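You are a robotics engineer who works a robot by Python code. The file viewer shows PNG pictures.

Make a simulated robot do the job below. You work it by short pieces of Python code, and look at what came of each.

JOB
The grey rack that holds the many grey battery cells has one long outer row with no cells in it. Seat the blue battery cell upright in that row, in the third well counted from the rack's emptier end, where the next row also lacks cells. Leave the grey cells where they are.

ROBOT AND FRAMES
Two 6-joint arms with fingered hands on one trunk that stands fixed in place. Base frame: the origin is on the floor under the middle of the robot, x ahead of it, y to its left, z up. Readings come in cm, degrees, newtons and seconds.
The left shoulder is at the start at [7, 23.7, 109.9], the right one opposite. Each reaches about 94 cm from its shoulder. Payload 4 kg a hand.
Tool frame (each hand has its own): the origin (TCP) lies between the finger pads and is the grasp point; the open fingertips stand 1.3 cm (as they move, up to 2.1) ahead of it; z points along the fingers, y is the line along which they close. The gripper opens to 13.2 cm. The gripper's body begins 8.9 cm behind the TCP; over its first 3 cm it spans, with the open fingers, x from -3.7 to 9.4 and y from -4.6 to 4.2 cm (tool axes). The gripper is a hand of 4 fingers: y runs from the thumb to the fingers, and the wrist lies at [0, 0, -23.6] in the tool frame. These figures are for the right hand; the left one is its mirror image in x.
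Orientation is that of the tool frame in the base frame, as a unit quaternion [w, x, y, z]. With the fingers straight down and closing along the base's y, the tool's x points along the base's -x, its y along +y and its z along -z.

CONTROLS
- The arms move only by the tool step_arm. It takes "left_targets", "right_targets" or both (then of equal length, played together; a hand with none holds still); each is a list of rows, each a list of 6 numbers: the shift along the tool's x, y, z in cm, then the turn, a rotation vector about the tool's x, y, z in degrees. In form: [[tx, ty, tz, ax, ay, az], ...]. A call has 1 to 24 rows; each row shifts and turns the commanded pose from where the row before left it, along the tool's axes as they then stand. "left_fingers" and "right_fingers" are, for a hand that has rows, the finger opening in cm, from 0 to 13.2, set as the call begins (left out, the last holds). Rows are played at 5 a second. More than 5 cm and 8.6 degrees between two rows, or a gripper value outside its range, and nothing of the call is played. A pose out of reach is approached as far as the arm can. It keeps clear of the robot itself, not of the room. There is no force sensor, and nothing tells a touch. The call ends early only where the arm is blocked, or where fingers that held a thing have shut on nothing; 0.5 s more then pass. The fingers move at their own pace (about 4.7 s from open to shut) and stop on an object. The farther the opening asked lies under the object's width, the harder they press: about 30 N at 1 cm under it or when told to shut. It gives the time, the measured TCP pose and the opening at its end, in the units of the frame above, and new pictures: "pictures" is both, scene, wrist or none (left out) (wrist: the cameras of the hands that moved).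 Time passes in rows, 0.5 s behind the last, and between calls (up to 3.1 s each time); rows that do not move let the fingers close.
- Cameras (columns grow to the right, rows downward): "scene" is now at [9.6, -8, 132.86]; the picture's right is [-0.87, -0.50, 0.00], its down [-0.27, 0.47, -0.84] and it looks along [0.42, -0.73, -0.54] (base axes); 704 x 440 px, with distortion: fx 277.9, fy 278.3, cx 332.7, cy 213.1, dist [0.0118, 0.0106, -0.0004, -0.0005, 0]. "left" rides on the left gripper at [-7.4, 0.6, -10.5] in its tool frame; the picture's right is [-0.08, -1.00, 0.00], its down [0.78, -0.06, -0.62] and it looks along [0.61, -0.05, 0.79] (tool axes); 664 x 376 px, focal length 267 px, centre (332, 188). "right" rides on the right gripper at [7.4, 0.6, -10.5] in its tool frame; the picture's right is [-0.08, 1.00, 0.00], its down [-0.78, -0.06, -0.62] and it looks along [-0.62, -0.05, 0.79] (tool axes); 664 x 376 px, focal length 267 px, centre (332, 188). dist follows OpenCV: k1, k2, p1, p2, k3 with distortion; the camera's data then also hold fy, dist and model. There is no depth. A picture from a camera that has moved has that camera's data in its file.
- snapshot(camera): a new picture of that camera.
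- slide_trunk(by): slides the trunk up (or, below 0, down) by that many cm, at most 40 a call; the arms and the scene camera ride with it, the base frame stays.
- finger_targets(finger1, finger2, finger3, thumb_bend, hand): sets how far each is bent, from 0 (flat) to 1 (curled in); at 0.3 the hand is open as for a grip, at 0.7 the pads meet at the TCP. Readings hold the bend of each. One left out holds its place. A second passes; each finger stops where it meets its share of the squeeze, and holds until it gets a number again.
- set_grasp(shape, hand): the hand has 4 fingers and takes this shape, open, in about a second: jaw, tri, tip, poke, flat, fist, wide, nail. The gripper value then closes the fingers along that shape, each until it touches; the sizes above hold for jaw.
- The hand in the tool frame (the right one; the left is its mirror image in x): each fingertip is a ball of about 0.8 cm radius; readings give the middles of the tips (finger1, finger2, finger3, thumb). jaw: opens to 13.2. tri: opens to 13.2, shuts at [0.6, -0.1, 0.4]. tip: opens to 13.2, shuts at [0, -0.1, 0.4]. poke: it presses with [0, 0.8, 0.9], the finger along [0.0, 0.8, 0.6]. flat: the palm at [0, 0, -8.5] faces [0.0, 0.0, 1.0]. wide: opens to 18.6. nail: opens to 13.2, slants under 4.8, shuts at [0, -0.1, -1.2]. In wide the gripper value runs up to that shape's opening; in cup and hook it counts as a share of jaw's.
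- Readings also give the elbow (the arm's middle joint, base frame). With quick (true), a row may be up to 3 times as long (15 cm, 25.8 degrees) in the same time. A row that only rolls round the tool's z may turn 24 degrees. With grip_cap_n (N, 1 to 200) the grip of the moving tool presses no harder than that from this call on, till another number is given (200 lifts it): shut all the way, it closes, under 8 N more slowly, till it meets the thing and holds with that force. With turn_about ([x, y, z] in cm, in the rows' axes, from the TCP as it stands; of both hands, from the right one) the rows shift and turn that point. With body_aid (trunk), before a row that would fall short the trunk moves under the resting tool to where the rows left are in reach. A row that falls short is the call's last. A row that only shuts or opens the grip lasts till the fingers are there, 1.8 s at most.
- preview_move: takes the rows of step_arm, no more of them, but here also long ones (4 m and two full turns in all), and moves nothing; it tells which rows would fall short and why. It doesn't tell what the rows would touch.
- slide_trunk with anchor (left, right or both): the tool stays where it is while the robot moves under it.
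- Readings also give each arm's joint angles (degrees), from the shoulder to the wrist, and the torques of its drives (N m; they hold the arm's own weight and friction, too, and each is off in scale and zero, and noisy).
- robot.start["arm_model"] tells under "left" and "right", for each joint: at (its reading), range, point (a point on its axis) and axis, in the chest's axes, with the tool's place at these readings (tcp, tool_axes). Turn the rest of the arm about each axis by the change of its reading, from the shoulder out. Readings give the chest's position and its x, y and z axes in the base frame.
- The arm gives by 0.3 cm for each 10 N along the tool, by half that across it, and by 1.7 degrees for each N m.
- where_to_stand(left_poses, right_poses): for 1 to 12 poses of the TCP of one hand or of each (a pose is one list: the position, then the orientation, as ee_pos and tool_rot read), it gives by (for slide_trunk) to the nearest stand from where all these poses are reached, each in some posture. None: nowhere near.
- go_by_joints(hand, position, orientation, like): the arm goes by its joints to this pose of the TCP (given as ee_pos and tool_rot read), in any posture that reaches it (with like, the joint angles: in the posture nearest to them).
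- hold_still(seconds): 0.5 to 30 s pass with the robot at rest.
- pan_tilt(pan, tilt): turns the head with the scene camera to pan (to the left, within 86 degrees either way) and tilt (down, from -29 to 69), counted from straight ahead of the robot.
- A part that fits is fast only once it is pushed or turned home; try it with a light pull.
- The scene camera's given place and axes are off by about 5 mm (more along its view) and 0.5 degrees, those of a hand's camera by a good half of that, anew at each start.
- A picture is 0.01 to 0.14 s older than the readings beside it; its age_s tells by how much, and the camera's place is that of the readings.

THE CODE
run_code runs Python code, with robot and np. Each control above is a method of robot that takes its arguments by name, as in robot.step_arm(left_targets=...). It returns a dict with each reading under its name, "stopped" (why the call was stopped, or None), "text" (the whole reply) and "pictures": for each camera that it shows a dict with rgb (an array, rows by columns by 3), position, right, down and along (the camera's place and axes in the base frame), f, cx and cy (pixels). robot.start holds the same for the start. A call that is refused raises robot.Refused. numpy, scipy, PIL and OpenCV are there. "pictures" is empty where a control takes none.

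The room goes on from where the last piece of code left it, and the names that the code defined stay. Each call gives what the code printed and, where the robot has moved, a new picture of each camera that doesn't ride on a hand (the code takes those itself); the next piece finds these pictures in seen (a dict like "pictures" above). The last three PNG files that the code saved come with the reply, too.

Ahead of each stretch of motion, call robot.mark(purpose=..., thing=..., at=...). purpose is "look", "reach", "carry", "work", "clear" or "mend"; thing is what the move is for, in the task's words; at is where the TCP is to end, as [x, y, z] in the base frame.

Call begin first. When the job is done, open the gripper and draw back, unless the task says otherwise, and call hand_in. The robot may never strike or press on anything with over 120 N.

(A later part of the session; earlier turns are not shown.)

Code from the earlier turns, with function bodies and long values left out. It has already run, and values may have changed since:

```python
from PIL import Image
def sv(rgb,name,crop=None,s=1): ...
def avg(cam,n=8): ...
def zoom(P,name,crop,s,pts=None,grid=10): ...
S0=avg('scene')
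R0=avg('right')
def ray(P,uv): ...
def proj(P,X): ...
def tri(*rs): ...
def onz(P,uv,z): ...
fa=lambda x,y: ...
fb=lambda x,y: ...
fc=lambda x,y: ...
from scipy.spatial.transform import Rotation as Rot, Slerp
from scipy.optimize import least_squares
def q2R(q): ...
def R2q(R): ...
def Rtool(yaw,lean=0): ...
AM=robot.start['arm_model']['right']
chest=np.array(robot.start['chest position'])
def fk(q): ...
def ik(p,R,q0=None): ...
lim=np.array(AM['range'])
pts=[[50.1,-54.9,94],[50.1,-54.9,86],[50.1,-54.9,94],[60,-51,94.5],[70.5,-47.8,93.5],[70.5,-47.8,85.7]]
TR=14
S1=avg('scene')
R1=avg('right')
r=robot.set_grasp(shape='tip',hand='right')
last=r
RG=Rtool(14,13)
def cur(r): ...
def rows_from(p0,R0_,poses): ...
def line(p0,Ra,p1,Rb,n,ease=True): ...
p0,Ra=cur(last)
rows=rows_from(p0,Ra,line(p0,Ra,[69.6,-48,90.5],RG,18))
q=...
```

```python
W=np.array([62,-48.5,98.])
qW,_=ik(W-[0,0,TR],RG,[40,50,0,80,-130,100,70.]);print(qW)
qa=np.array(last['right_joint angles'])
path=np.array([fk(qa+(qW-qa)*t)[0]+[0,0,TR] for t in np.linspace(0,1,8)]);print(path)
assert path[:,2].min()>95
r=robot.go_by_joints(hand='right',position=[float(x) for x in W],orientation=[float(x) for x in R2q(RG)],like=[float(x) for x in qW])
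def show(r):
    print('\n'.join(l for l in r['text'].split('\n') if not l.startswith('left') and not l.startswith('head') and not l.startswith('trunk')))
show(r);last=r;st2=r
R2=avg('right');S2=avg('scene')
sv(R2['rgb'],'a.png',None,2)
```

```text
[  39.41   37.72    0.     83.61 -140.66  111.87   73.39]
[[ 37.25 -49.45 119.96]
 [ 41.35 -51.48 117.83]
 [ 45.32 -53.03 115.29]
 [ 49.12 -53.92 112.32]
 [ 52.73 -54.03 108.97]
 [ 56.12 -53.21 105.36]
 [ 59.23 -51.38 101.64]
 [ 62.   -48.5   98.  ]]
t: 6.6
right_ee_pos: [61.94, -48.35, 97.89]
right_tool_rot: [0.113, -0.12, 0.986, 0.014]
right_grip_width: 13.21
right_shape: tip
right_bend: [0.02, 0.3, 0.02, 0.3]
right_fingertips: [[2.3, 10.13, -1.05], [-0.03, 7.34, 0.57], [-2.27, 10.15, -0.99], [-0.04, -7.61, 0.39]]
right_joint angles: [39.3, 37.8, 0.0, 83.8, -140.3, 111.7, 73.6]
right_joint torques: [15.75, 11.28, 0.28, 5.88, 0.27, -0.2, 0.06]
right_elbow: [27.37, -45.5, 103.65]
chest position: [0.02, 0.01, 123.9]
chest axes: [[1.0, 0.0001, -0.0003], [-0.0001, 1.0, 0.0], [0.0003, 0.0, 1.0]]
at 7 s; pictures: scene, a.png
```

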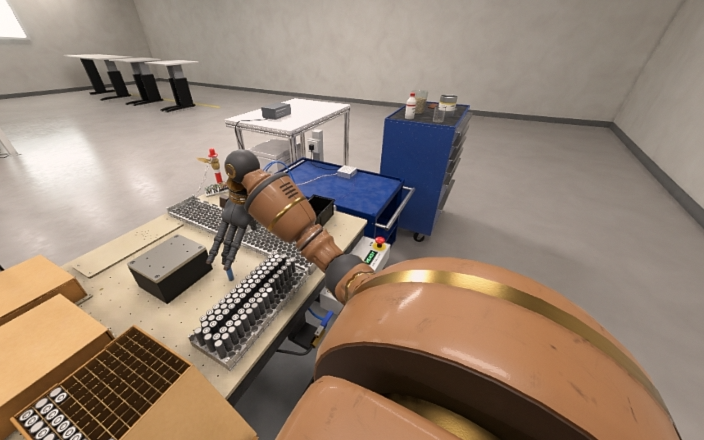

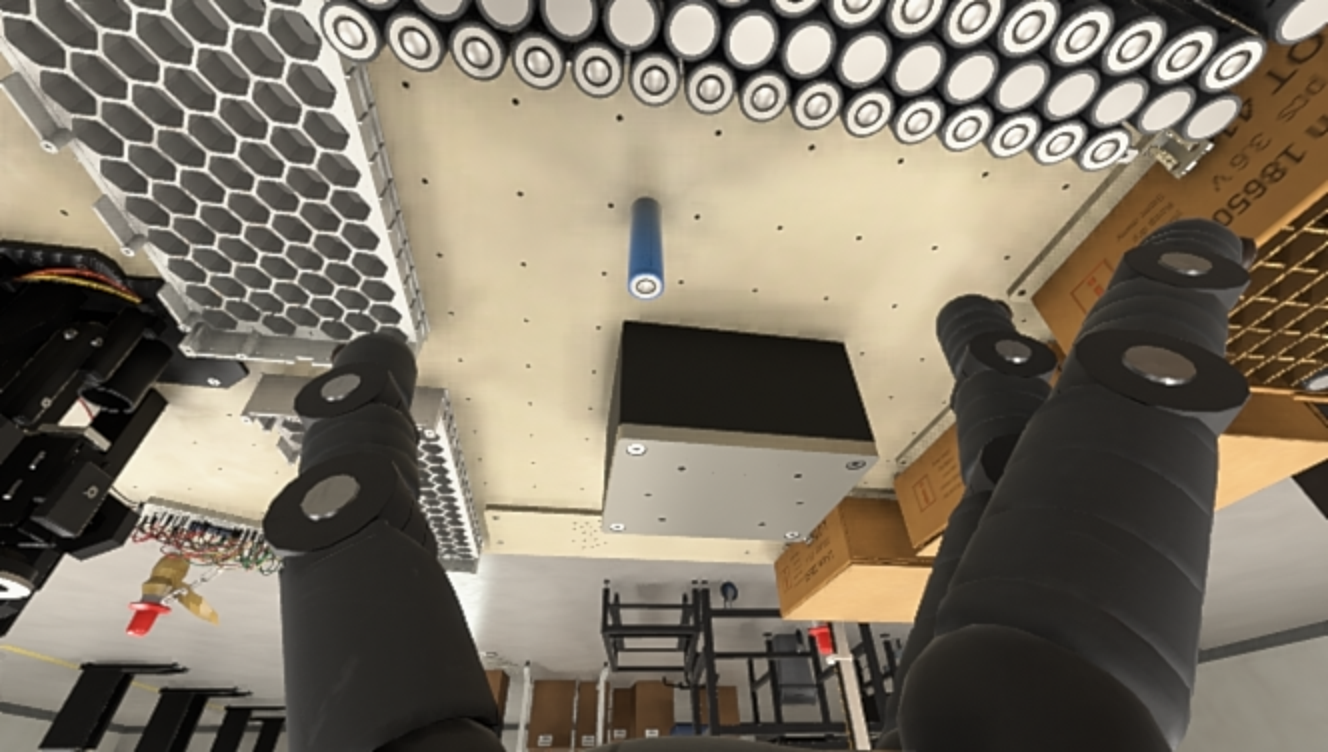

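```python
zoom(R2,'a.png',(290,90,360,160),12)
f1=lambda x,y:(x/6+265-.5,y/6+80-.5)
print(*tri(ray(R0,fa(702,1013)),ray(R1,f1(514,764)),ray(R2,(322.5,142.3))))
print(*tri(ray(S0,fc(170,278)),ray(R2,(322.5,142.3))))
print(*tri(ray(R0,fa(702,1013)),ray(R1,f1(514,764))))
print('flap',*tri(ray(R0,(525,28)),ray(S0,(239,392))),*tri(ray(R0,(541,170)),ray(S0,(170,323))))
def elbow(q):
    p=np.array(AM['point'][3])
    for i in [1,0]:
        ax=np.array(AM['axis'][i]);Q=Rot.from_rotvec(ax/np.linalg.norm(ax)*np.radians(q[i]-AM['at'][i])).as_matrix()
        c=np.array(AM['point'][i]);p=c+Q@(p-c)
    return p+chest+[0,0,TR]
q=qW
for p in [[70.5,-47.8,85.7],[70.5,-47.8,94.5],[60,-51,95],[50.1,-54.9,95],[50.1,-54.9,86]]:
    q,c=ik(np.array(p)-[0,0,TR],RG,q);print(p,elbow(q))
```

```text
[ 70.28 -47.78  86.21] [np.float64(0.027207367476365932), np.float64(0.15031230928084993), np.float64(0.13014653025385153)]
[ 70.41 -47.78  86.32] [np.float64(0.03977248736865458), np.float64(0.039772487368682156)]
[ 69.6  -47.79  86.74] [np.float64(0.028276861369680658), np.float64(0.028276861369683656)]
flap [ 38.   -22.59  74.21] [np.float64(0.6908773612660128), np.float64(0.6908773612660115)] [ 52.99 -21.84  86.19] [np.float64(0.20710614273492858), np.float64(0.20710614273490532)]
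[70.5, -47.8, 85.7] [ 32.84 -39.14 104.17]
[70.5, -47.8, 94.5] [ 34.12 -39.92 106.69]
[60, -51, 95] [ 24.08 -47.93 103.51]
[50.1, -54.9, 95] [ 10.86 -58.24 114.75]
[50.1, -54.9, 86] [ 10.66 -55.78 108.08]
at 7 s; pictures: a.png
```

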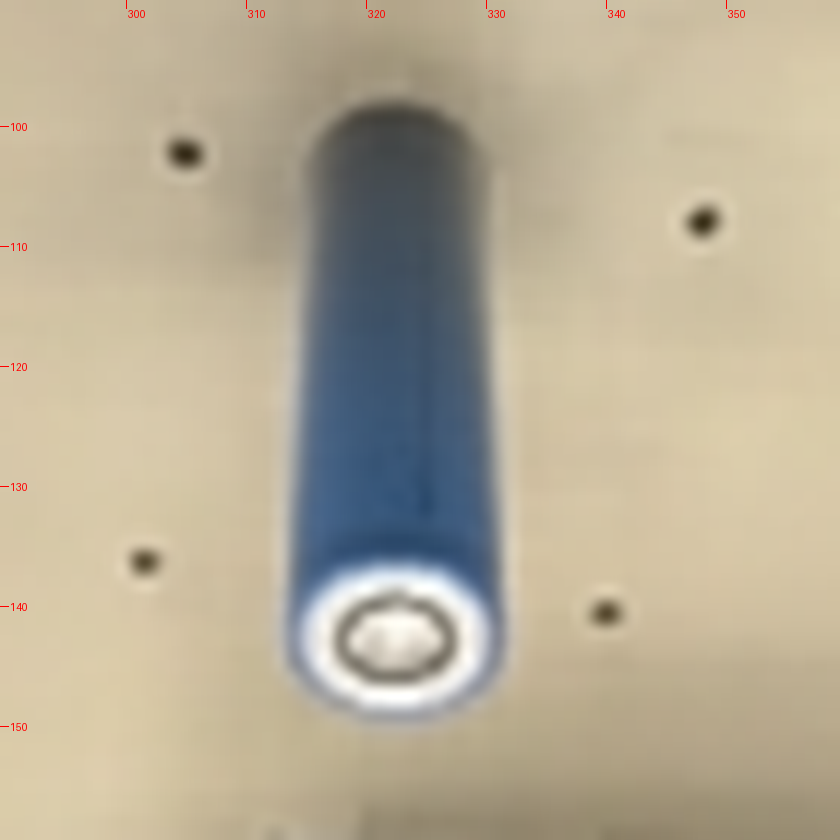

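```python
cmd=(W.copy(),RG.copy())
def go(poses,**kw):
    global cmd,last
    rows=rows_from(cmd[0],cmd[1],poses)
    r=robot.step_arm(right_targets=rows,**kw)
    cmd=(np.array(poses[-1][0]),poses[-1][1]);last=r
    show(r);print('stopped',r['stopped'])
    p,R=cur(r);print('cmd',cmd[0],'err',p-cmd[0],np.degrees(Rot.from_matrix(R@cmd[1].T).as_rotvec()))
    return r
def bez(P,n,R,ease=.5):
    P=[np.array(p,float) for p in P];out=[]
    for s in np.arange(1,n+1)/n:
        t=(1-ease)*s+ease*(3*s*s-2*s**3);Q=P
        while len(Q)>1: Q=[a+(b-a)*t for a,b in zip(Q[:-1],Q[1:])]
        out.append((Q[0],R))
    return out
st3=go(bez([W,[69,-47.9,95],[70.25,-47.8,89.3]],14,RG),right_fingers=4.0)
R3=avg('right');S3=avg('scene')
sv(R3['rgb'],'a.png',None,2)
zoom(S3,'b.png',(170,200,280,300),9)
```

```text
t: 9.8
right_ee_pos: [70.24, -47.75, 89.26]
right_tool_rot: [0.113, -0.12, 0.986, 0.015]
right_grip_width: 4.02
right_shape: tip
right_bend: [0.05, 0.58, 0.02, 0.58]
right_fingertips: [[2.36, 9.7, -0.76], [0.0, 2.76, 0.56], [-2.33, 10.2, -1.15], [-0.01, -2.94, 0.4]]
right_joint angles: [48.0, 26.6, 0.0, 57.4, -155.2, 96.2, 62.7]
right_joint torques: [19.87, 7.82, -0.12, 6.81, 0.0, -0.16, 0.09]
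right_elbow: [33.04, -39.59, 104.69]
right joints allow a turn about the tool's z of: [110.0, -230.0]
chest position: [0.02, 0.01, 123.9]
chest axes: [[1.0, 0.0001, -0.0003], [-0.0001, 1.0, 0.0], [0.0003, 0.0, 1.0]]
stopped None
cmd [ 70.25 -47.8   89.3 ] err [-0.01  0.05 -0.04] [ 0.16 -0.06 -0.11]
at 10 s; pictures: scene, a.png, b.png
```

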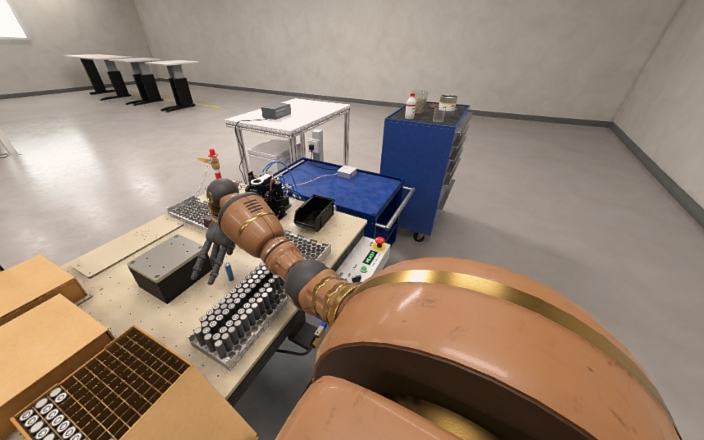

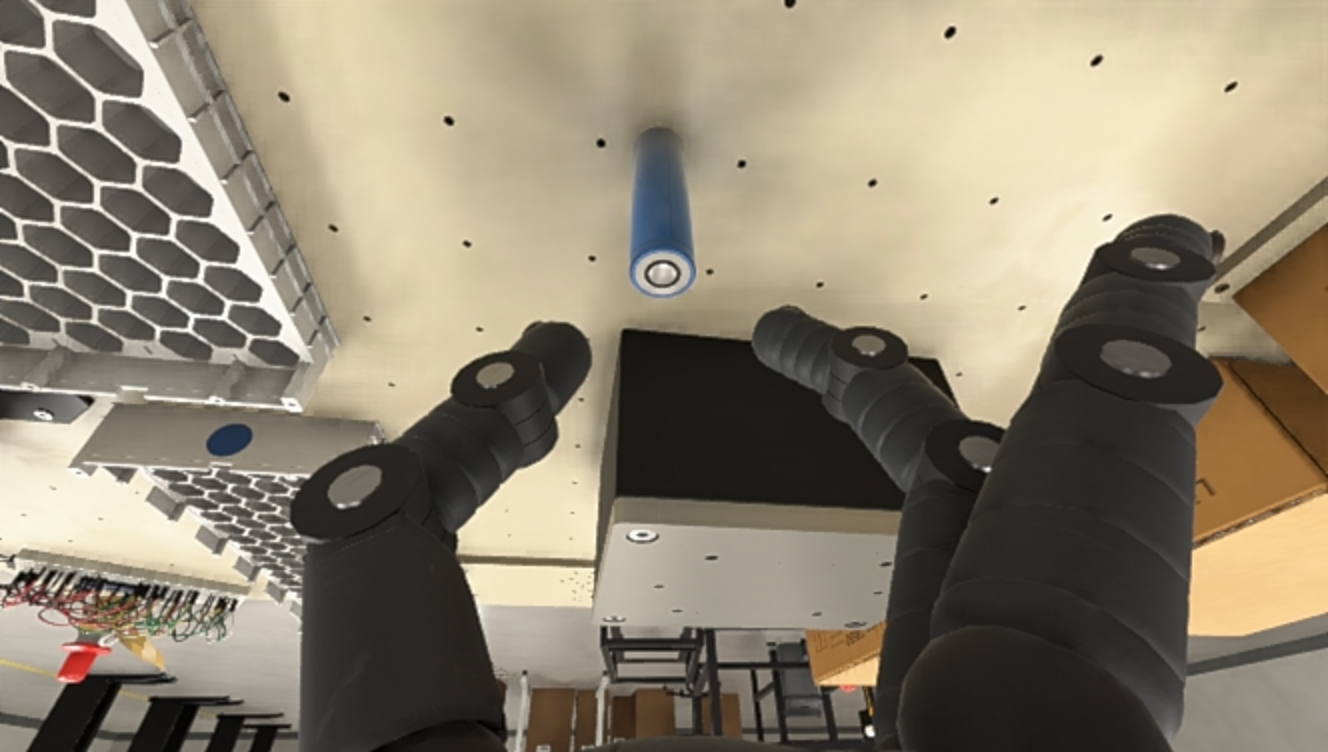

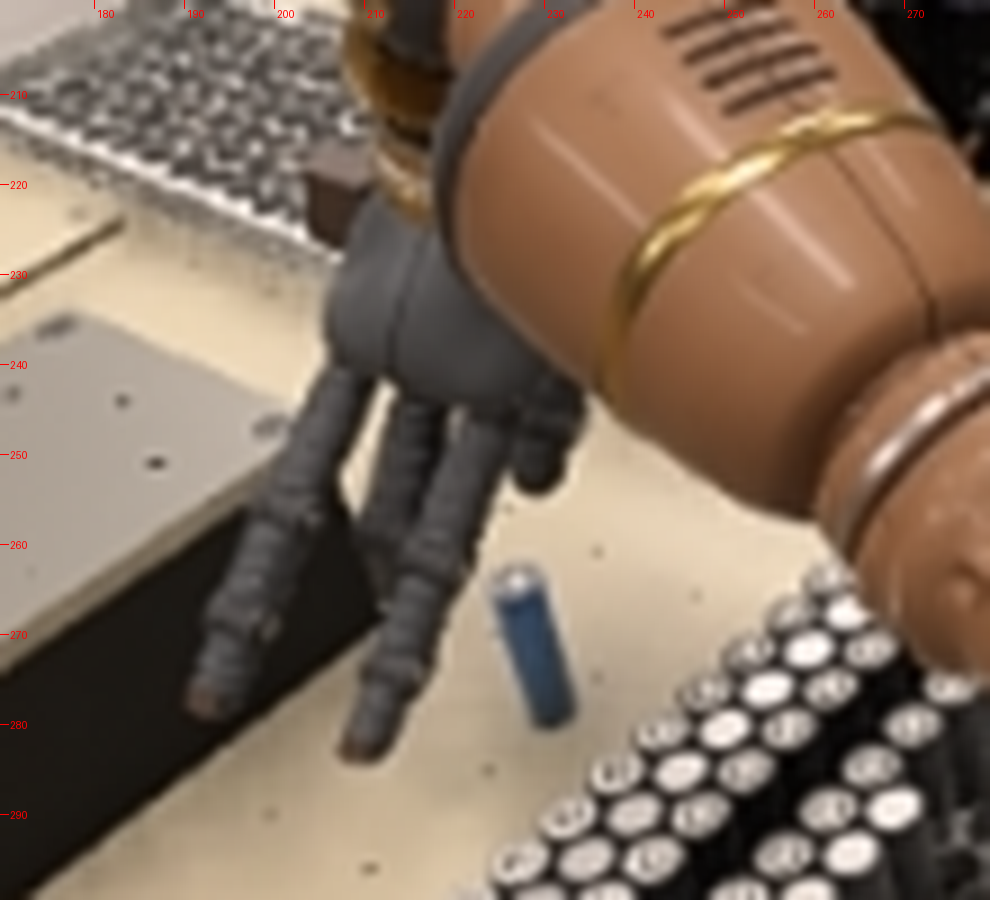

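```python
from scipy import ndimage as ndi
def gray(P): return P['rgb'].astype(float).mean(2)
def darkspot(P,uv,rad=3,sig=1.0,thr=4):
    g=P.setdefault('dog%g'%sig,ndi.gaussian_filter(gray(P),sig*2.5)-ndi.gaussian_filter(gray(P),sig))
    u,v=int(round(uv[0])),int(round(uv[1]))
    if u<rad+6 or v<rad+6 or u>g.shape[1]-rad-7 or v>g.shape[0]-rad-7: return None
    w=g[v-rad:v+rad+1,u-rad:u+rad+1];j,i=np.unravel_index(w.argmax(),w.shape)
    if w.max()<thr or j in(0,2*rad) or i in (0,2*rad): return None
    v+=j-rad;u+=i-rad
    G=gray(P);a=np.linspace(0,2*np.pi,16,endpoint=False)
    ring=ndi.map_coordinates(G,[v+4.5*np.sin(a),u+4.5*np.cos(a)],order=1)
    if ring.min()<125 or ring.std()>14: return None
    du=.5*(g[v,u-1]-g[v,u+1])/(g[v,u-1]-2*g[v,u]+g[v,u+1]);dv=.5*(g[v-1,u]-g[v+1,u])/(g[v-1,u]-2*g[v,u]+g[v+1,u])
    return np.array([u+du,v+dv])
h2=[(405,85),(515,101),(619,118),(718,133),(811,147),(901,160),(985,174),(1066,187),(425,181),(520,193),(610,205),(697,216),(780,227),(859,238),(934,248),(1007,257),(440,255),(523,264),(603,273),(680,282),(754,290),(826,298),(894,306),(451,312),(526,320),(598,327)]
H=[onz(R2,darkspot(R2,(x/2,y/2)),79.75) for x,y in h2 if darkspot(R2,(x/2,y/2)) is not None]
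views={'R0':R0,'R1':R1,'R2':R2,'R3':R3,'S0':S0,'S1':S1}
obs=[]
for n,P in views.items():
    k=0;d=[]
    for i,X in enumerate(H):
        uv=proj(P,X)[0];m=darkspot(P,uv,4)
        if m is not None: obs.append((n,('h',i),m));d.append(m-uv)
    print(n,len(d),np.mean(d,0),np.std(d,0))
zoom(R3,'a.png',(295,50,375,160),9)
tips=np.array(st3['right_fingertips']);p,R=cur(st3)
tp=[]
for t in tips[[1,3]]:
    X=p+R@t;d=X-R3['position'];d/=np.linalg.norm(d);e1=np.cross(d,[0,0,1]);e1/=np.linalg.norm(e1);e2=np.cross(d,e1)
    tp+=[proj(R3,X+.8*(np.cos(a)*e1+np.sin(a)*e2))[0] for a in np.linspace(0,2*np.pi,16)]
zoom(R3,'b.png',(240,135,430,215),7,tp)
```

```text
R0 12 [-0.29 -0.61] [0.32 0.11]
R1 13 [ 0.09 -1.12] [0.16 0.09]
R2 26 [-0.02  0.01] [0.01 0.01]
R3 18 [-0.99  1.79] [0.96 0.3 ]
S0 10 [-0.38  0.27] [0.17 0.29]
S1 11 [0.13 0.56] [0.22 0.32]
at 10 s; pictures: a.png, b.png
```

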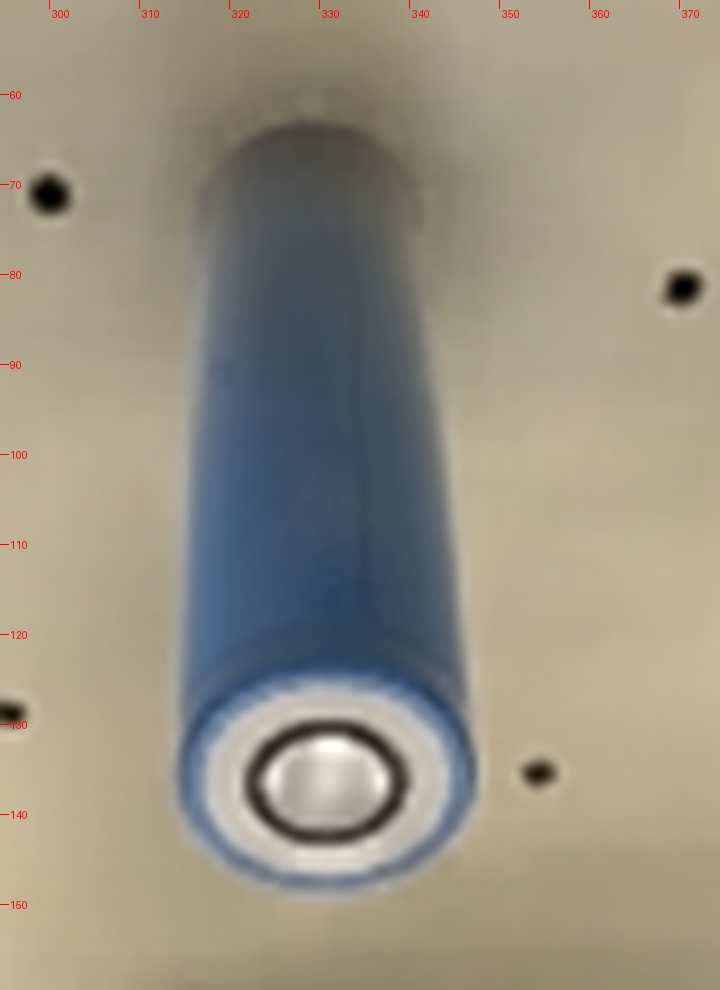

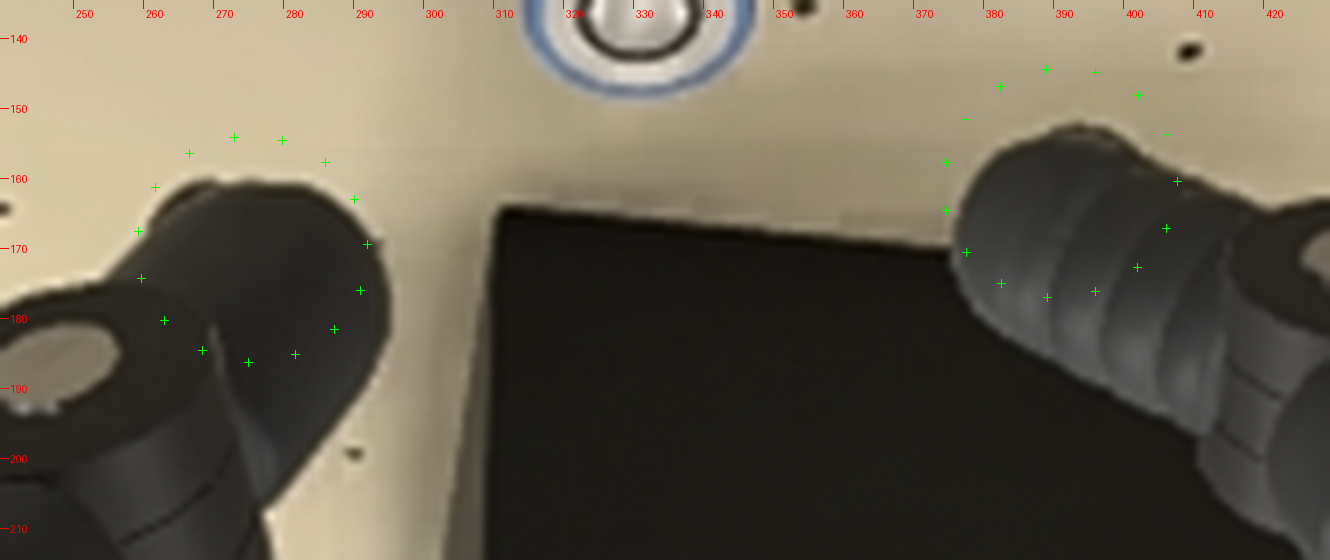

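```python
def tipcirc(P,st,idx=(0,1,2,3),rad=.8,n=16):
    tips=np.array(st['right_fingertips']);p,R=cur(st);tp=[]
    for t in tips[list(idx)]:
        X=p+R@t;d=X-P['position'];d/=np.linalg.norm(d);e1=np.cross(d,[0,0,1]);e1/=np.linalg.norm(e1);e2=np.cross(d,e1)
        tp+=[proj(P,X+rad*(np.cos(a)*e1+np.sin(a)*e2))[0] for a in np.linspace(0,2*np.pi,n,endpoint=False)]
    return tp
def gam(P,g=.55):
    Q=dict(P);Q['rgb']=(255*(P['rgb']/255.)**g).astype(np.uint8);return Q
st0=robot.start
zoom(gam(R0),'a.png',(440,85,560,235),7,tipcirc(R0,st0))
zoom(gam(R0),'a2.png',(140,140,230,230),7,tipcirc(R0,st0))
zoom(gam(S0),'b.png',(265,160,345,230),12,tipcirc(S0,st0,n=8))
zoom(gam(S3),'c.png',(180,235,245,295),14,tipcirc(S3,st3,n=8))
def cat(names,out):
    ims=[Image.open(n) for n in names];im=Image.new('RGB',(sum(i.width for i in ims),max(i.height for i in ims)));x=0
    for i in ims: im.paste(i,(x,0));x+=i.width
    im.save(out)
cat(['a2.png','a.png'],'d.png')
```

```text
at 10 s; pictures: b.png, c.png, d.png
```

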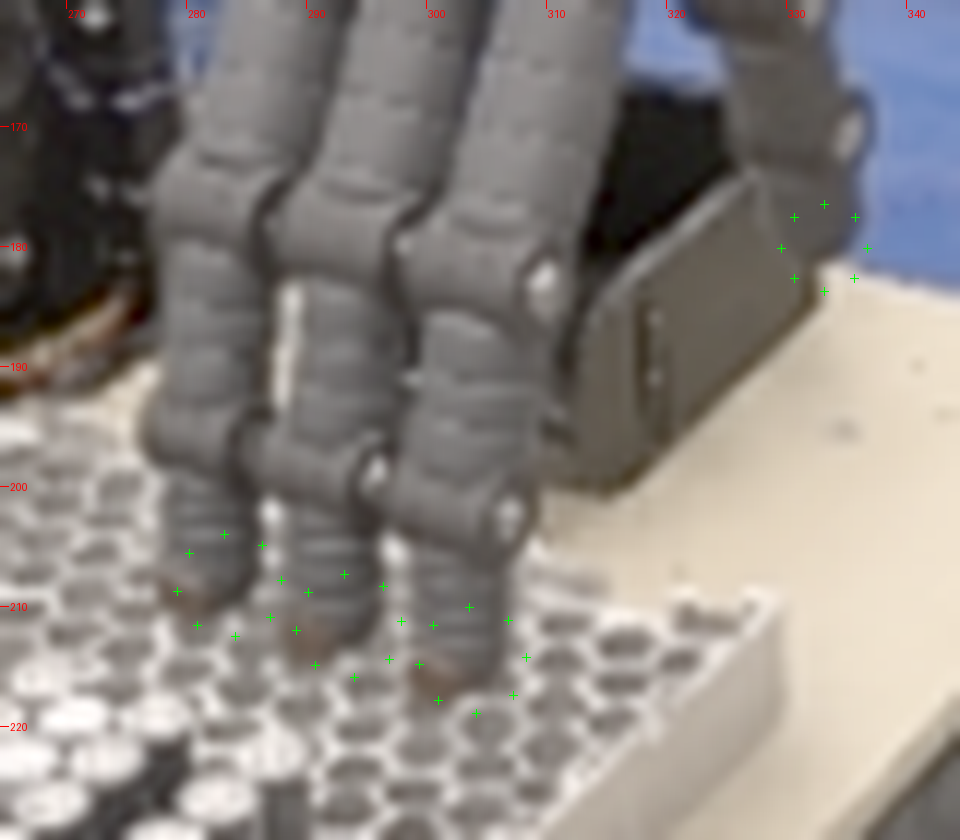

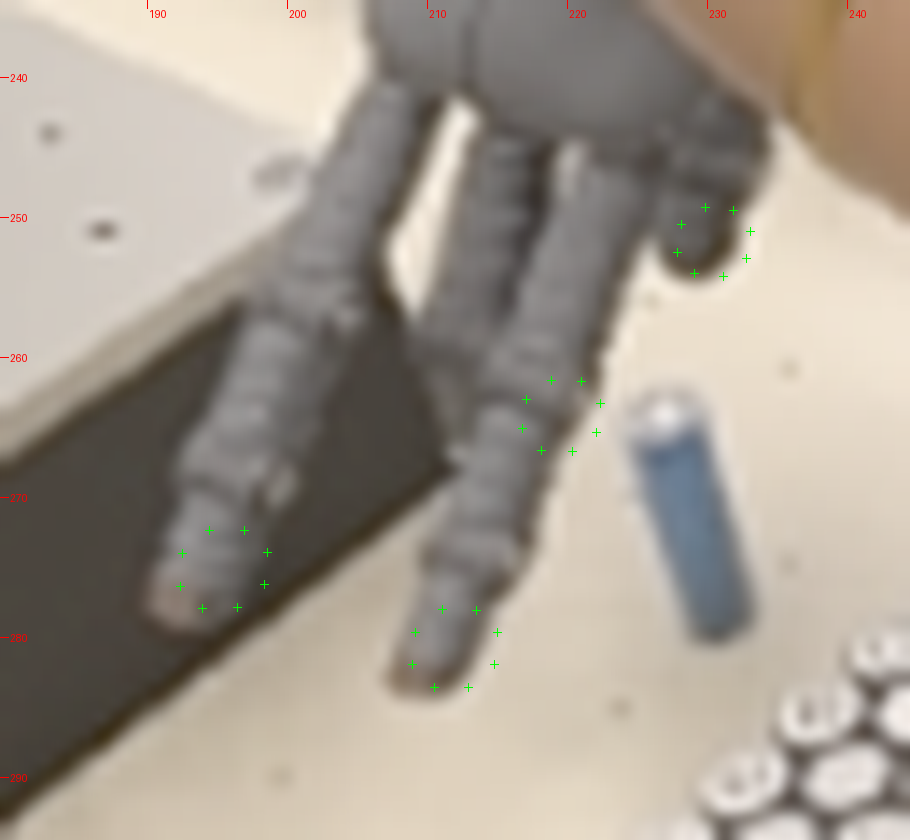

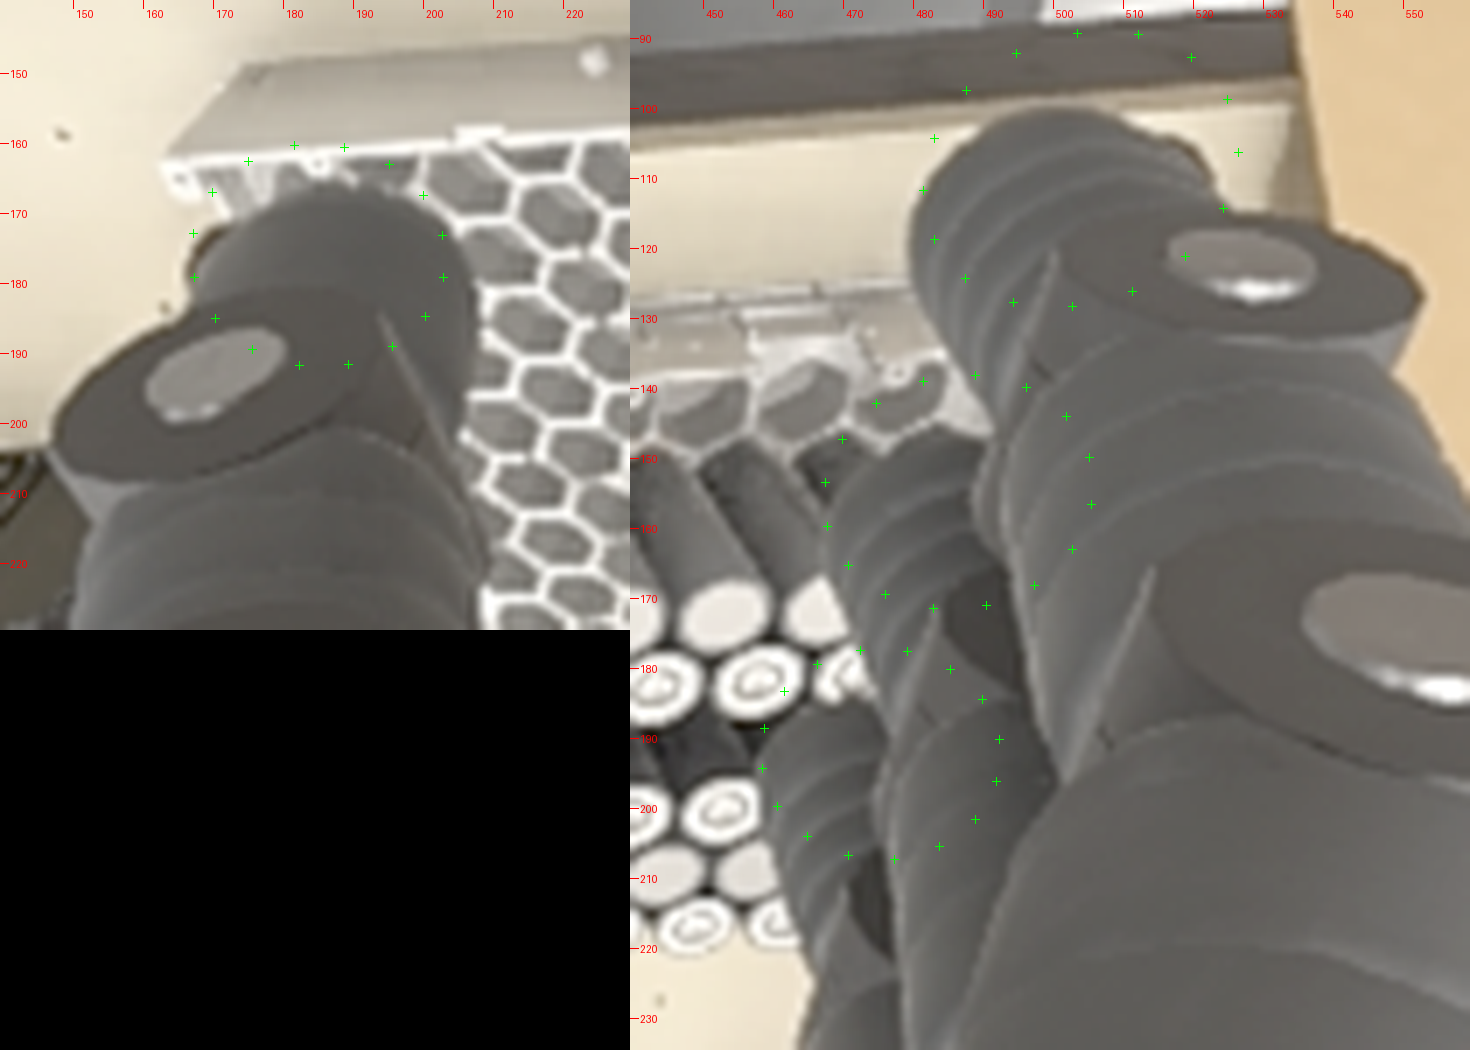

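```python
def edge_radial(P,c,angs,r0,r1,G=None):
    G=gray(P) if G is None else G;out=[]
    for a in np.radians(angs):
        rr=np.arange(r0,r1,.05);val=ndi.map_coordinates(G,[c[1]+rr*np.sin(a),c[0]+rr*np.cos(a)],order=3)
        g=np.gradient(val);k=g.argmax();out.append((c[0]+rr[k]*np.cos(a),c[1]+rr[k]*np.sin(a)))
    return out
fd=lambda x,y:((x-630)/7+440-.5,y/7+85-.5)
trio={0:[fd(*p) for p in [(1062,108),(1010,117),(965,145),(925,192),(909,245)]],
      1:[fd(*p) for p in [(945,425),(905,436),(865,463),(838,500),(827,545)]],
      2:[fd(*p) for p in [(860,697),(820,706),(790,727),(766,757),(757,800)]]}
def brightspot(P,uv,z,R=.85):
    # centre of a cell top: best ring match on the plane z
    X=onz(P,uv,z);G=gray(P);a=np.linspace(0,2*np.pi,24,endpoint=False);ring=np.stack([np.cos(a),np.sin(a),0*a],1)
    def sc(d):
        Y=X+[d[0],d[1],0]
        f=lambda r:ndi.map_coordinates(G,proj(P,Y+r*ring).T[::-1],order=1).mean()
        return -(f(.66)-f(.90))
    from scipy.optimize import minimize
    s=minimize(sc,[0,0],method='Nelder-Mead',options=dict(initial_simplex=[[0,0],[.1,0],[0,.1]],xatol=.003,fatol=.01))
    return proj(P,X+[s.x[0],s.x[1],0])[0],-s.fun,np.linalg.norm(s.x)
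def lat(row,k,x0=50.15,y0=-58.85,pit=1.98,ang=0,px=None):
    px=pit*.866 if px is None else px
    dx=(row-1)*px;dy=(k-1+(.5 if row%2==0 else 0))*pit
    return np.array([x0+dx*np.cos(ang)-dy*np.sin(ang),y0+dx*np.sin(ang)+dy*np.cos(ang)])
obs=[o for o in obs if o[1][0]=='h']
for n in ['R0','R1','R2','S0','S1']:
    P=views[n];d=[]
    for row in [3,5,7]:
        if n[0]=='S' and row==7: continue
        for k in range(3 if n[0]=='S' else 1,14):
            uv=proj(P,np.r_[lat(row,k),86.8])[0]
            if uv[1]<16: continue
            m,s,dd=brightspot(P,uv,86.8)
            if s>20 and dd<.5: obs.append((n,('c',row,k),m));d.append(m-uv)
    print(n,len(d),np.mean(d,0),np.std(d,0))
obs+=[('R0',('b',),fa(702,1013)),('R1',('b',),f1(514,764)),('R2',('b',),(322.45,142.6)),('R3',('b',),(330.85,135.7)),('S0',('b',),fc(170,278))]
def corr(P,m,e=None):
    Q={k:v for k,v in P.items()};C=np.stack([P['right'],P['down'],P['along']],1)
    U,_,Vt=np.linalg.svd(C);C=U@Vt
    Q['position']=P['position']+C@m[:3];C=C@Rot.from_rotvec(np.radians(m[3:])).as_matrix()
    if e is not None: Q['position']=Q['position']+e[:3];C=Rot.from_rotvec(np.radians(e[3:])).as_matrix()@C
    Q['right'],Q['down'],Q['along']=C.T;return Q
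def BA(use_trio=True):
    names=list(views);keys=sorted({o[1] for o in obs},key=str)
    x0={'mR':np.zeros(6),'mS':np.zeros(6),'z':np.array([79.75,86.8,86.3,82.25]),'tip':np.array([0,-.5,.8])}
    for n in names:x0[n]=np.zeros(6)
    zi={'h':0,'c':1,'b':2,'w':3}
    for k in keys:
        o=[o for o in obs if o[1]==k][0];x0[k]=onz(views[o[0]],o[2],x0['z'][zi[k[0]]])[:2]
    sl={};i=0
    for k,v in x0.items(): sl[k]=slice(i,i+len(v));i+=len(v)
    p0,Rr=cur(st0)
    byv={n:[o for o in obs if o[0]==n] for n in names}
    def f(x):
        g=lambda k:x[sl[k]];res=[g('mR')/[.25,.25,.3,.3,.3,.3],g('mS')/[.5,.5,.7,.5,.5,.5],[(g('z')[2]-g('z')[0]-6.5)/.05],(g('tip')-[0,-.3,.8])/[.3,.4,.1]]
        for n in names:
            res.append(g(n)/[.05,.05,.05,.1,.1,.1]);Q=corr(views[n],g('m'+n[0]),g(n))
            X=np.array([np.r_[g(o[1]),g('z')[zi[o[1][0]]]] for o in byv[n]])
            res.append(((proj(Q,X)-np.array([o[2] for o in byv[n]]))/.25).ravel())
        if use_trio:
            Q=corr(R0,g('mR'))
            for i in range(3):
                X=p0+Rr@np.array([2.3-2.3*i,7.4+g('tip')[0],.5+g('tip')[1]])
                for uv in trio[i]:
                    o,d=ray(Q,uv);res.append([(np.linalg.norm(np.cross(X-o,d))-g('tip')[2])/.04])
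        return np.concatenate(res)
    s=least_squares(f,np.concatenate(list(x0.values())),loss='soft_l1',f_scale=2)
    sd=np.sqrt(np.diag(np.linalg.inv(s.jac.T@s.jac)))
    sol={k:s.x[v] for k,v in sl.items()}
    print('rms',np.sqrt(np.mean(s.fun**2)))
    for k in ['mR','mS','z','tip',('b',)]+names: print(k,sol[k],sd[sl[k]])
    return sol
sol=BA(False);sol=BA(True)
```

```text
R0 39 [ 0.2  -0.16] [0.32 0.49]
R1 36 [ 0.55 -0.77] [0.16 0.43]
R2 13 [1.68 1.17] [0.43 1.15]
S0 22 [-0.46 -0.05] [0.17 0.44]
S1 22 [0.05 0.41] [0.14 0.41]
Traceback (most recent call last):
  File "code13", line 74, in <module>
    sol=BA(False);sol=BA(True)
  File "code13", line 69, in BA
    sd=np.sqrt(np.diag(np.linalg.inv(s.jac.T@s.jac)))
                       ~~~~~~~~~~~~~^^^^^^^^^^^^^^^
numpy.linalg.LinAlgError: Singular matrix
at 10 s; pictures: none, as the robot has not moved
```

```python
def BA(use_trio=True):
    names=list(views);keys=sorted({o[1] for o in obs},key=str)
    x0={'mR':np.zeros(6),'mS':np.zeros(6),'z':np.array([79.75,86.8,86.3,82.25]),'tip':np.array([0,-.5,.8])}
    for n in names:x0[n]=np.zeros(6)
    zi={'h':0,'c':1,'b':2,'w':3}
    for k in keys:
        o=[o for o in obs if o[1]==k][0];x0[k]=onz(views[o[0]],o[2],x0['z'][zi[k[0]]])[:2]
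    sl={};i=0
    for k,v in x0.items(): sl[k]=slice(i,i+len(v));i+=len(v)
    p0,Rr=cur(st0)
    byv={n:[o for o in obs if o[0]==n] for n in names}
    def f(x):
        g=lambda k:x[sl[k]];res=[g('mR')/[.25,.25,.3,.3,.3,.3],g('mS')/[.5,.5,.7,.5,.5,.5],[(g('z')[2]-g('z')[0]-6.5)/.05,(g('z')[3]-82.25)/2],(g('tip')-[0,-.3,.8])/[.3,.4,.1]]
        for n in names:
            res.append(g(n)/[.05,.05,.05,.1,.1,.1]);Q=corr(views[n],g('m'+n[0]),g(n))
            X=np.array([np.r_[g(o[1]),g('z')[zi[o[1][0]]]] for o in byv[n]])
            res.append(((proj(Q,X)-np.array([o[2] for o in byv[n]]))/.25).ravel())
        if use_trio:
            Q=corr(R0,g('mR'))
            for i in range(3):
                X=p0+Rr@np.array([2.3-2.3*i,7.4+g('tip')[0],.5+g('tip')[1]])
                for uv in trio[i]:
                    o,d=ray(Q,uv);res.append([(np.linalg.norm(np.cross(X-o,d))-g('tip')[2])/.04])
        return np.concatenate(res)
    s=least_squares(f,np.concatenate(list(x0.values())),loss='soft_l1',f_scale=2)
    sd=np.sqrt(np.diag(np.linalg.pinv(s.jac.T@s.jac)))
    sol={k:s.x[v] for k,v in sl.items()}
    print('rms',np.sqrt(np.mean(s.fun**2)))
    for k in ['mR','mS','z','tip',('b',)]+names: print(k,sol[k],sd[sl[k]])
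    return sol
sol=BA(False);sol=BA(True)
print([sol[('c',3,k)] for k in range(1,14)])
```

```text
rms 0.36539347130601774
mR [ 0.01 -0.07 -0.16 -0.42 -0.03  0.1 ] [0.22 0.21 0.24 0.12 0.11 0.14]
mS [-0.07  0.09  0.91 -0.03 -0.05  0.59] [0.23 0.27 0.25 0.13 0.18 0.14]
z [80.23 87.1  86.73 82.25] [0.26 0.25 0.26 2.  ]
tip [ 0.  -0.3  0.8] [0.3 0.4 0.1]
('b',) [ 70.21 -47.86] [0.24 0.23]
R0 [-0.04  0.01  0.05  0.04 -0.01 -0.01] [0.04 0.04 0.04 0.07 0.07 0.06]
R1 [ 0.03 -0.01 -0.02 -0.01 -0.03 -0.07] [0.05 0.04 0.05 0.07 0.07 0.06]
R2 [ 0.   -0.03  0.02 -0.06 -0.06  0.05] [0.04 0.04 0.04 0.07 0.07 0.06]
R3 [ 0.    0.04 -0.04  0.02  0.05  0.01] [0.04 0.04 0.04 0.07 0.08 0.07]
S0 [-0.    0.    0.01  0.02 -0.02 -0.  ] [0.05 0.05 0.05 0.08 0.08 0.08]
S1 [ 0.   -0.   -0.01 -0.01  0.01 -0.01] [0.05 0.05 0.05 0.08 0.08 0.08]
rms 0.3797171195400265
mR [-0.01 -0.28 -0.42 -0.35 -0.11  0.16] [0.18 0.15 0.2  0.11 0.1  0.14]
mS [ 0.09  0.15  0.71 -0.03  0.09  0.6 ] [0.19 0.26 0.21 0.13 0.16 0.13]
z [80.19 87.08 86.7  82.25] [0.25 0.24 0.25 2.  ]
tip [-0.03 -0.22  0.77] [0.18 0.23 0.06]
('b',) [ 69.88 -47.95] [0.14 0.19]
R0 [-0.04  0.    0.03  0.03 -0.   -0.03] [0.04 0.04 0.04 0.07 0.07 0.06]
R1 [ 0.03 -0.02 -0.02 -0.02 -0.03 -0.08] [0.05 0.04 0.05 0.07 0.07 0.06]
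R2 [ 0.01 -0.02  0.03 -0.05 -0.06  0.05] [0.04 0.04 0.04 0.07 0.07 0.06]
R3 [ 0.    0.04 -0.04  0.02  0.05  0.01] [0.04 0.04 0.04 0.07 0.08 0.07]
S0 [-0.    0.    0.    0.02 -0.02 -0.01] [0.05 0.05 0.05 0.08 0.08 0.08]
S1 [ 0.   -0.   -0.01 -0.01  0.   -0.01] [0.05 0.05 0.05 0.08 0.08 0.08]
[array([ 53.39, -58.87]), array([ 53.37, -56.93]), array([ 53.36, -54.94]), array([ 53.37, -52.97]), array([ 53.35, -50.98]), array([ 53.31, -49.03]), array([ 53.32, -47.04]), array([ 53.3 , -45.06]), array([ 53.29, -43.07]), array([ 53.28, -41.1 ]), array([ 53.26, -39.14]), array([ 53.24, -37.13]), array([ 53.21, -35.18])]
at 10 s; pictures: none, as the robot has not moved
```

```python
import io,contextlib
with contextlib.redirect_stdout(io.StringIO()): solA=BA(False)
solB=sol
for nm,s_ in [('A',solA),('B',solB)]:
    Q0=corr(S0,s_['mS']);Q3=corr(S3,s_['mS'])
    p,R=cur(st0);print(nm,proj(Q0,p+np.array(st0['right_fingertips'])@R.T).tolist(),proj(Q0,p+R@[0,0,-23.6]))
    p,R=cur(st3);print(nm,proj(Q3,p+np.array(st3['right_fingertips'])@R.T).tolist(),proj(Q3,p+R@[0,0,-23.6]))
    zoom(gam(S0),nm+'0.png',(270,165,340,225),10,tipcirc(Q0,st0,n=12))
    zoom(gam(S3),nm+'3.png',(180,235,240,295),10,tipcirc(Q3,st3,n=8))
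    Q=corr(R3,s_['mR']);zoom(gam(R3),nm+'r.png',(250,140,420,200),4,tipcirc(Q,st3,(1,3)))
cat(['A0.png','B0.png'],'a.png');cat(['A3.png','B3.png'],'b.png');cat(['Ar.png','Br.png'],'c.png')
```

```text
A [[304.0625014785408, 214.25440334585144], [293.51265079043174, 211.43631888267038], [283.34273198193375, 208.14259037802358], [333.4238973389199, 179.1534072595165]] [[308.67  54.88]]
A [[211.82935822135778, 282.43063455462686], [219.4379736128607, 265.51502094772655], [195.05138165925965, 276.8469073933318], [230.34002875255044, 252.8242366911473]] [[223.63 193.57]]
B [[302.58156573978954, 213.9029524825545], [292.08379464765045, 211.10384120485855], [281.9582325191545, 207.82853476790606], [332.00586088052955, 178.97869415059225]] [[307.01  55.19]]
B [[210.76471958588812, 282.10283511794955], [218.39137675696892, 265.2386962779171], [193.9898583857605, 276.5392676822387], [229.30227699905902, 252.5766087652118]] [[222.52 193.37]]
at 10 s; pictures: a.png, b.png, c.png
```

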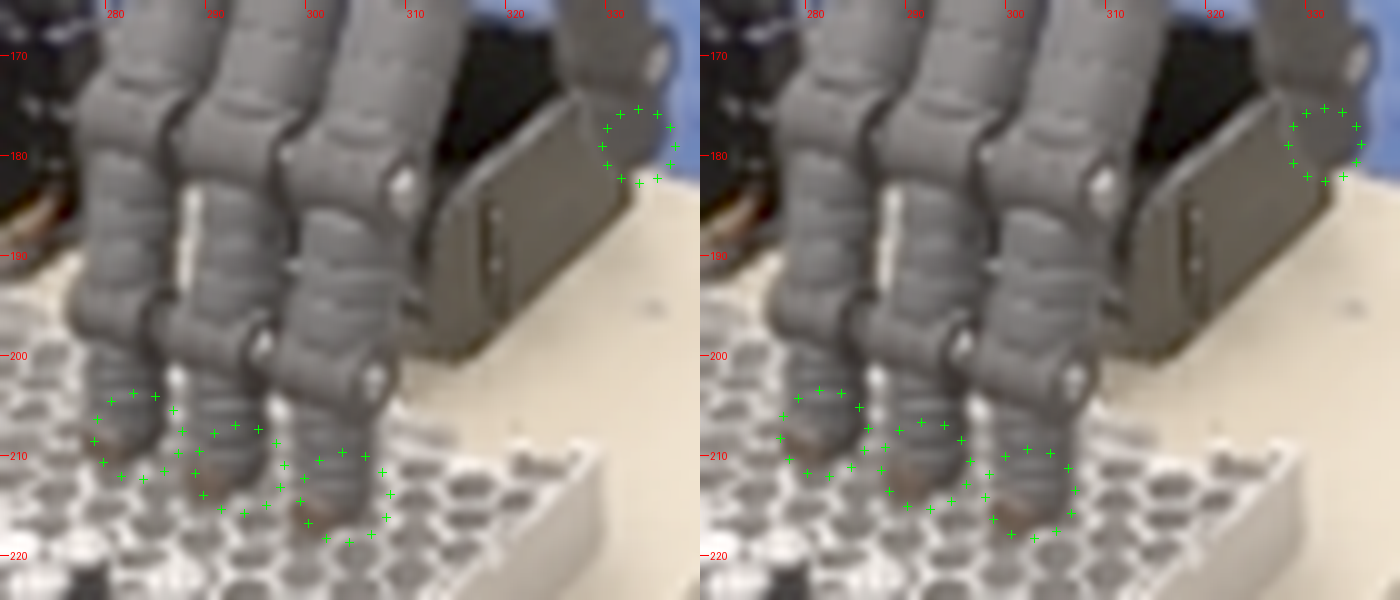

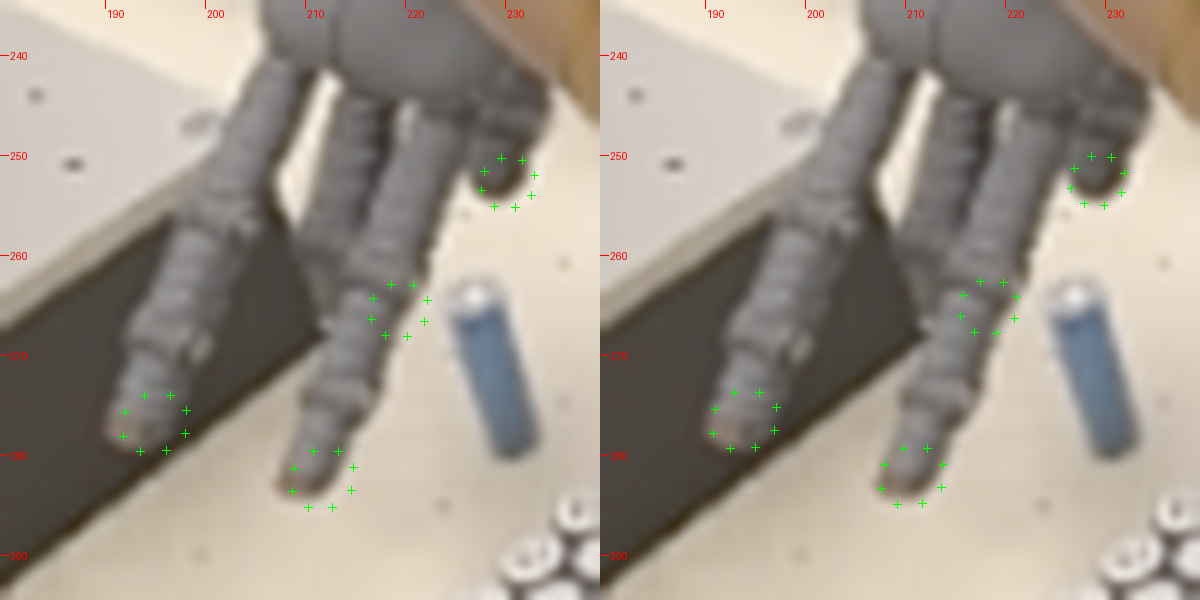

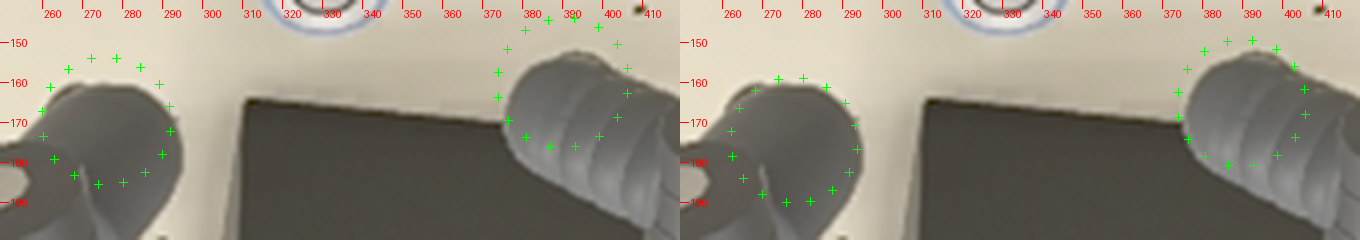

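```python
pinch=np.array([0,-.09,.38])
G=np.array([69.87,-47.97,85.7])-RG@pinch;print(G)
robot.mark(purpose='reach',thing='blue battery cell',at=[float(x) for x in G])
st4=go(bez([cmd[0],G+[0,0,1.5],G],5,RG),right_fingers=3.2)
R4=avg('right');S4=avg('scene')
Q=corr(R4,sol['mR'])
def circ(c,r,ax=(0,0,1),n=20):
    ax=np.array(ax,float);ax/=np.linalg.norm(ax);e1=np.cross(ax,[0,1,0]);e1/=np.linalg.norm(e1);e2=np.cross(ax,e1)
    a=np.linspace(0,2*np.pi,n,endpoint=False);return np.array(c)+r*(np.outer(np.cos(a),e1)+np.outer(np.sin(a),e2))
b=sol[('b',)]
zoom(gam(R4,.8),'a.png',(260,60,410,215),6,tipcirc(Q,st4,(1,3))+list(proj(Q,circ(np.r_[b,86.7],.91)))+list(proj(Q,circ(np.r_[b,80.19],.91))))
zoom(gam(S4,.8),'b.png',(185,235,255,300),12)
```

```text
[ 69.77 -47.9   86.07]
t: 11.1
right_ee_pos: [69.71, -47.85, 86.02]
right_tool_rot: [0.113, -0.12, 0.986, 0.015]
right_grip_width: 3.1
right_shape: tip
right_bend: [0.07, 0.61, 0.01, 0.61]
right_fingertips: [[2.25, 9.61, -0.63], [0.09, 2.39, 0.52], [-2.27, 10.09, -1.13], [-0.04, -2.54, 0.42]]
right_joint angles: [45.3, 26.6, 0.0, 56.5, -154.7, 92.7, 62.3]
right_joint torques: [18.04, 8.14, 0.07, 7.52, 0.17, -0.01, 0.14]
right_elbow: [32.1, -39.72, 103.75]
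right joints allow a turn about the tool's z of: [110.0, -230.0]
chest position: [0.03, 0.01, 123.9]
chest axes: [[1.0, 0.0001, -0.0004], [-0.0001, 1.0, 0.0], [0.0004, 0.0, 1.0]]
stopped None
cmd [ 69.77 -47.9   86.07] err [-0.06  0.05 -0.05] [ 0.16 -0.06 -0.11]
at 11 s; pictures: scene, a.png, b.png
```

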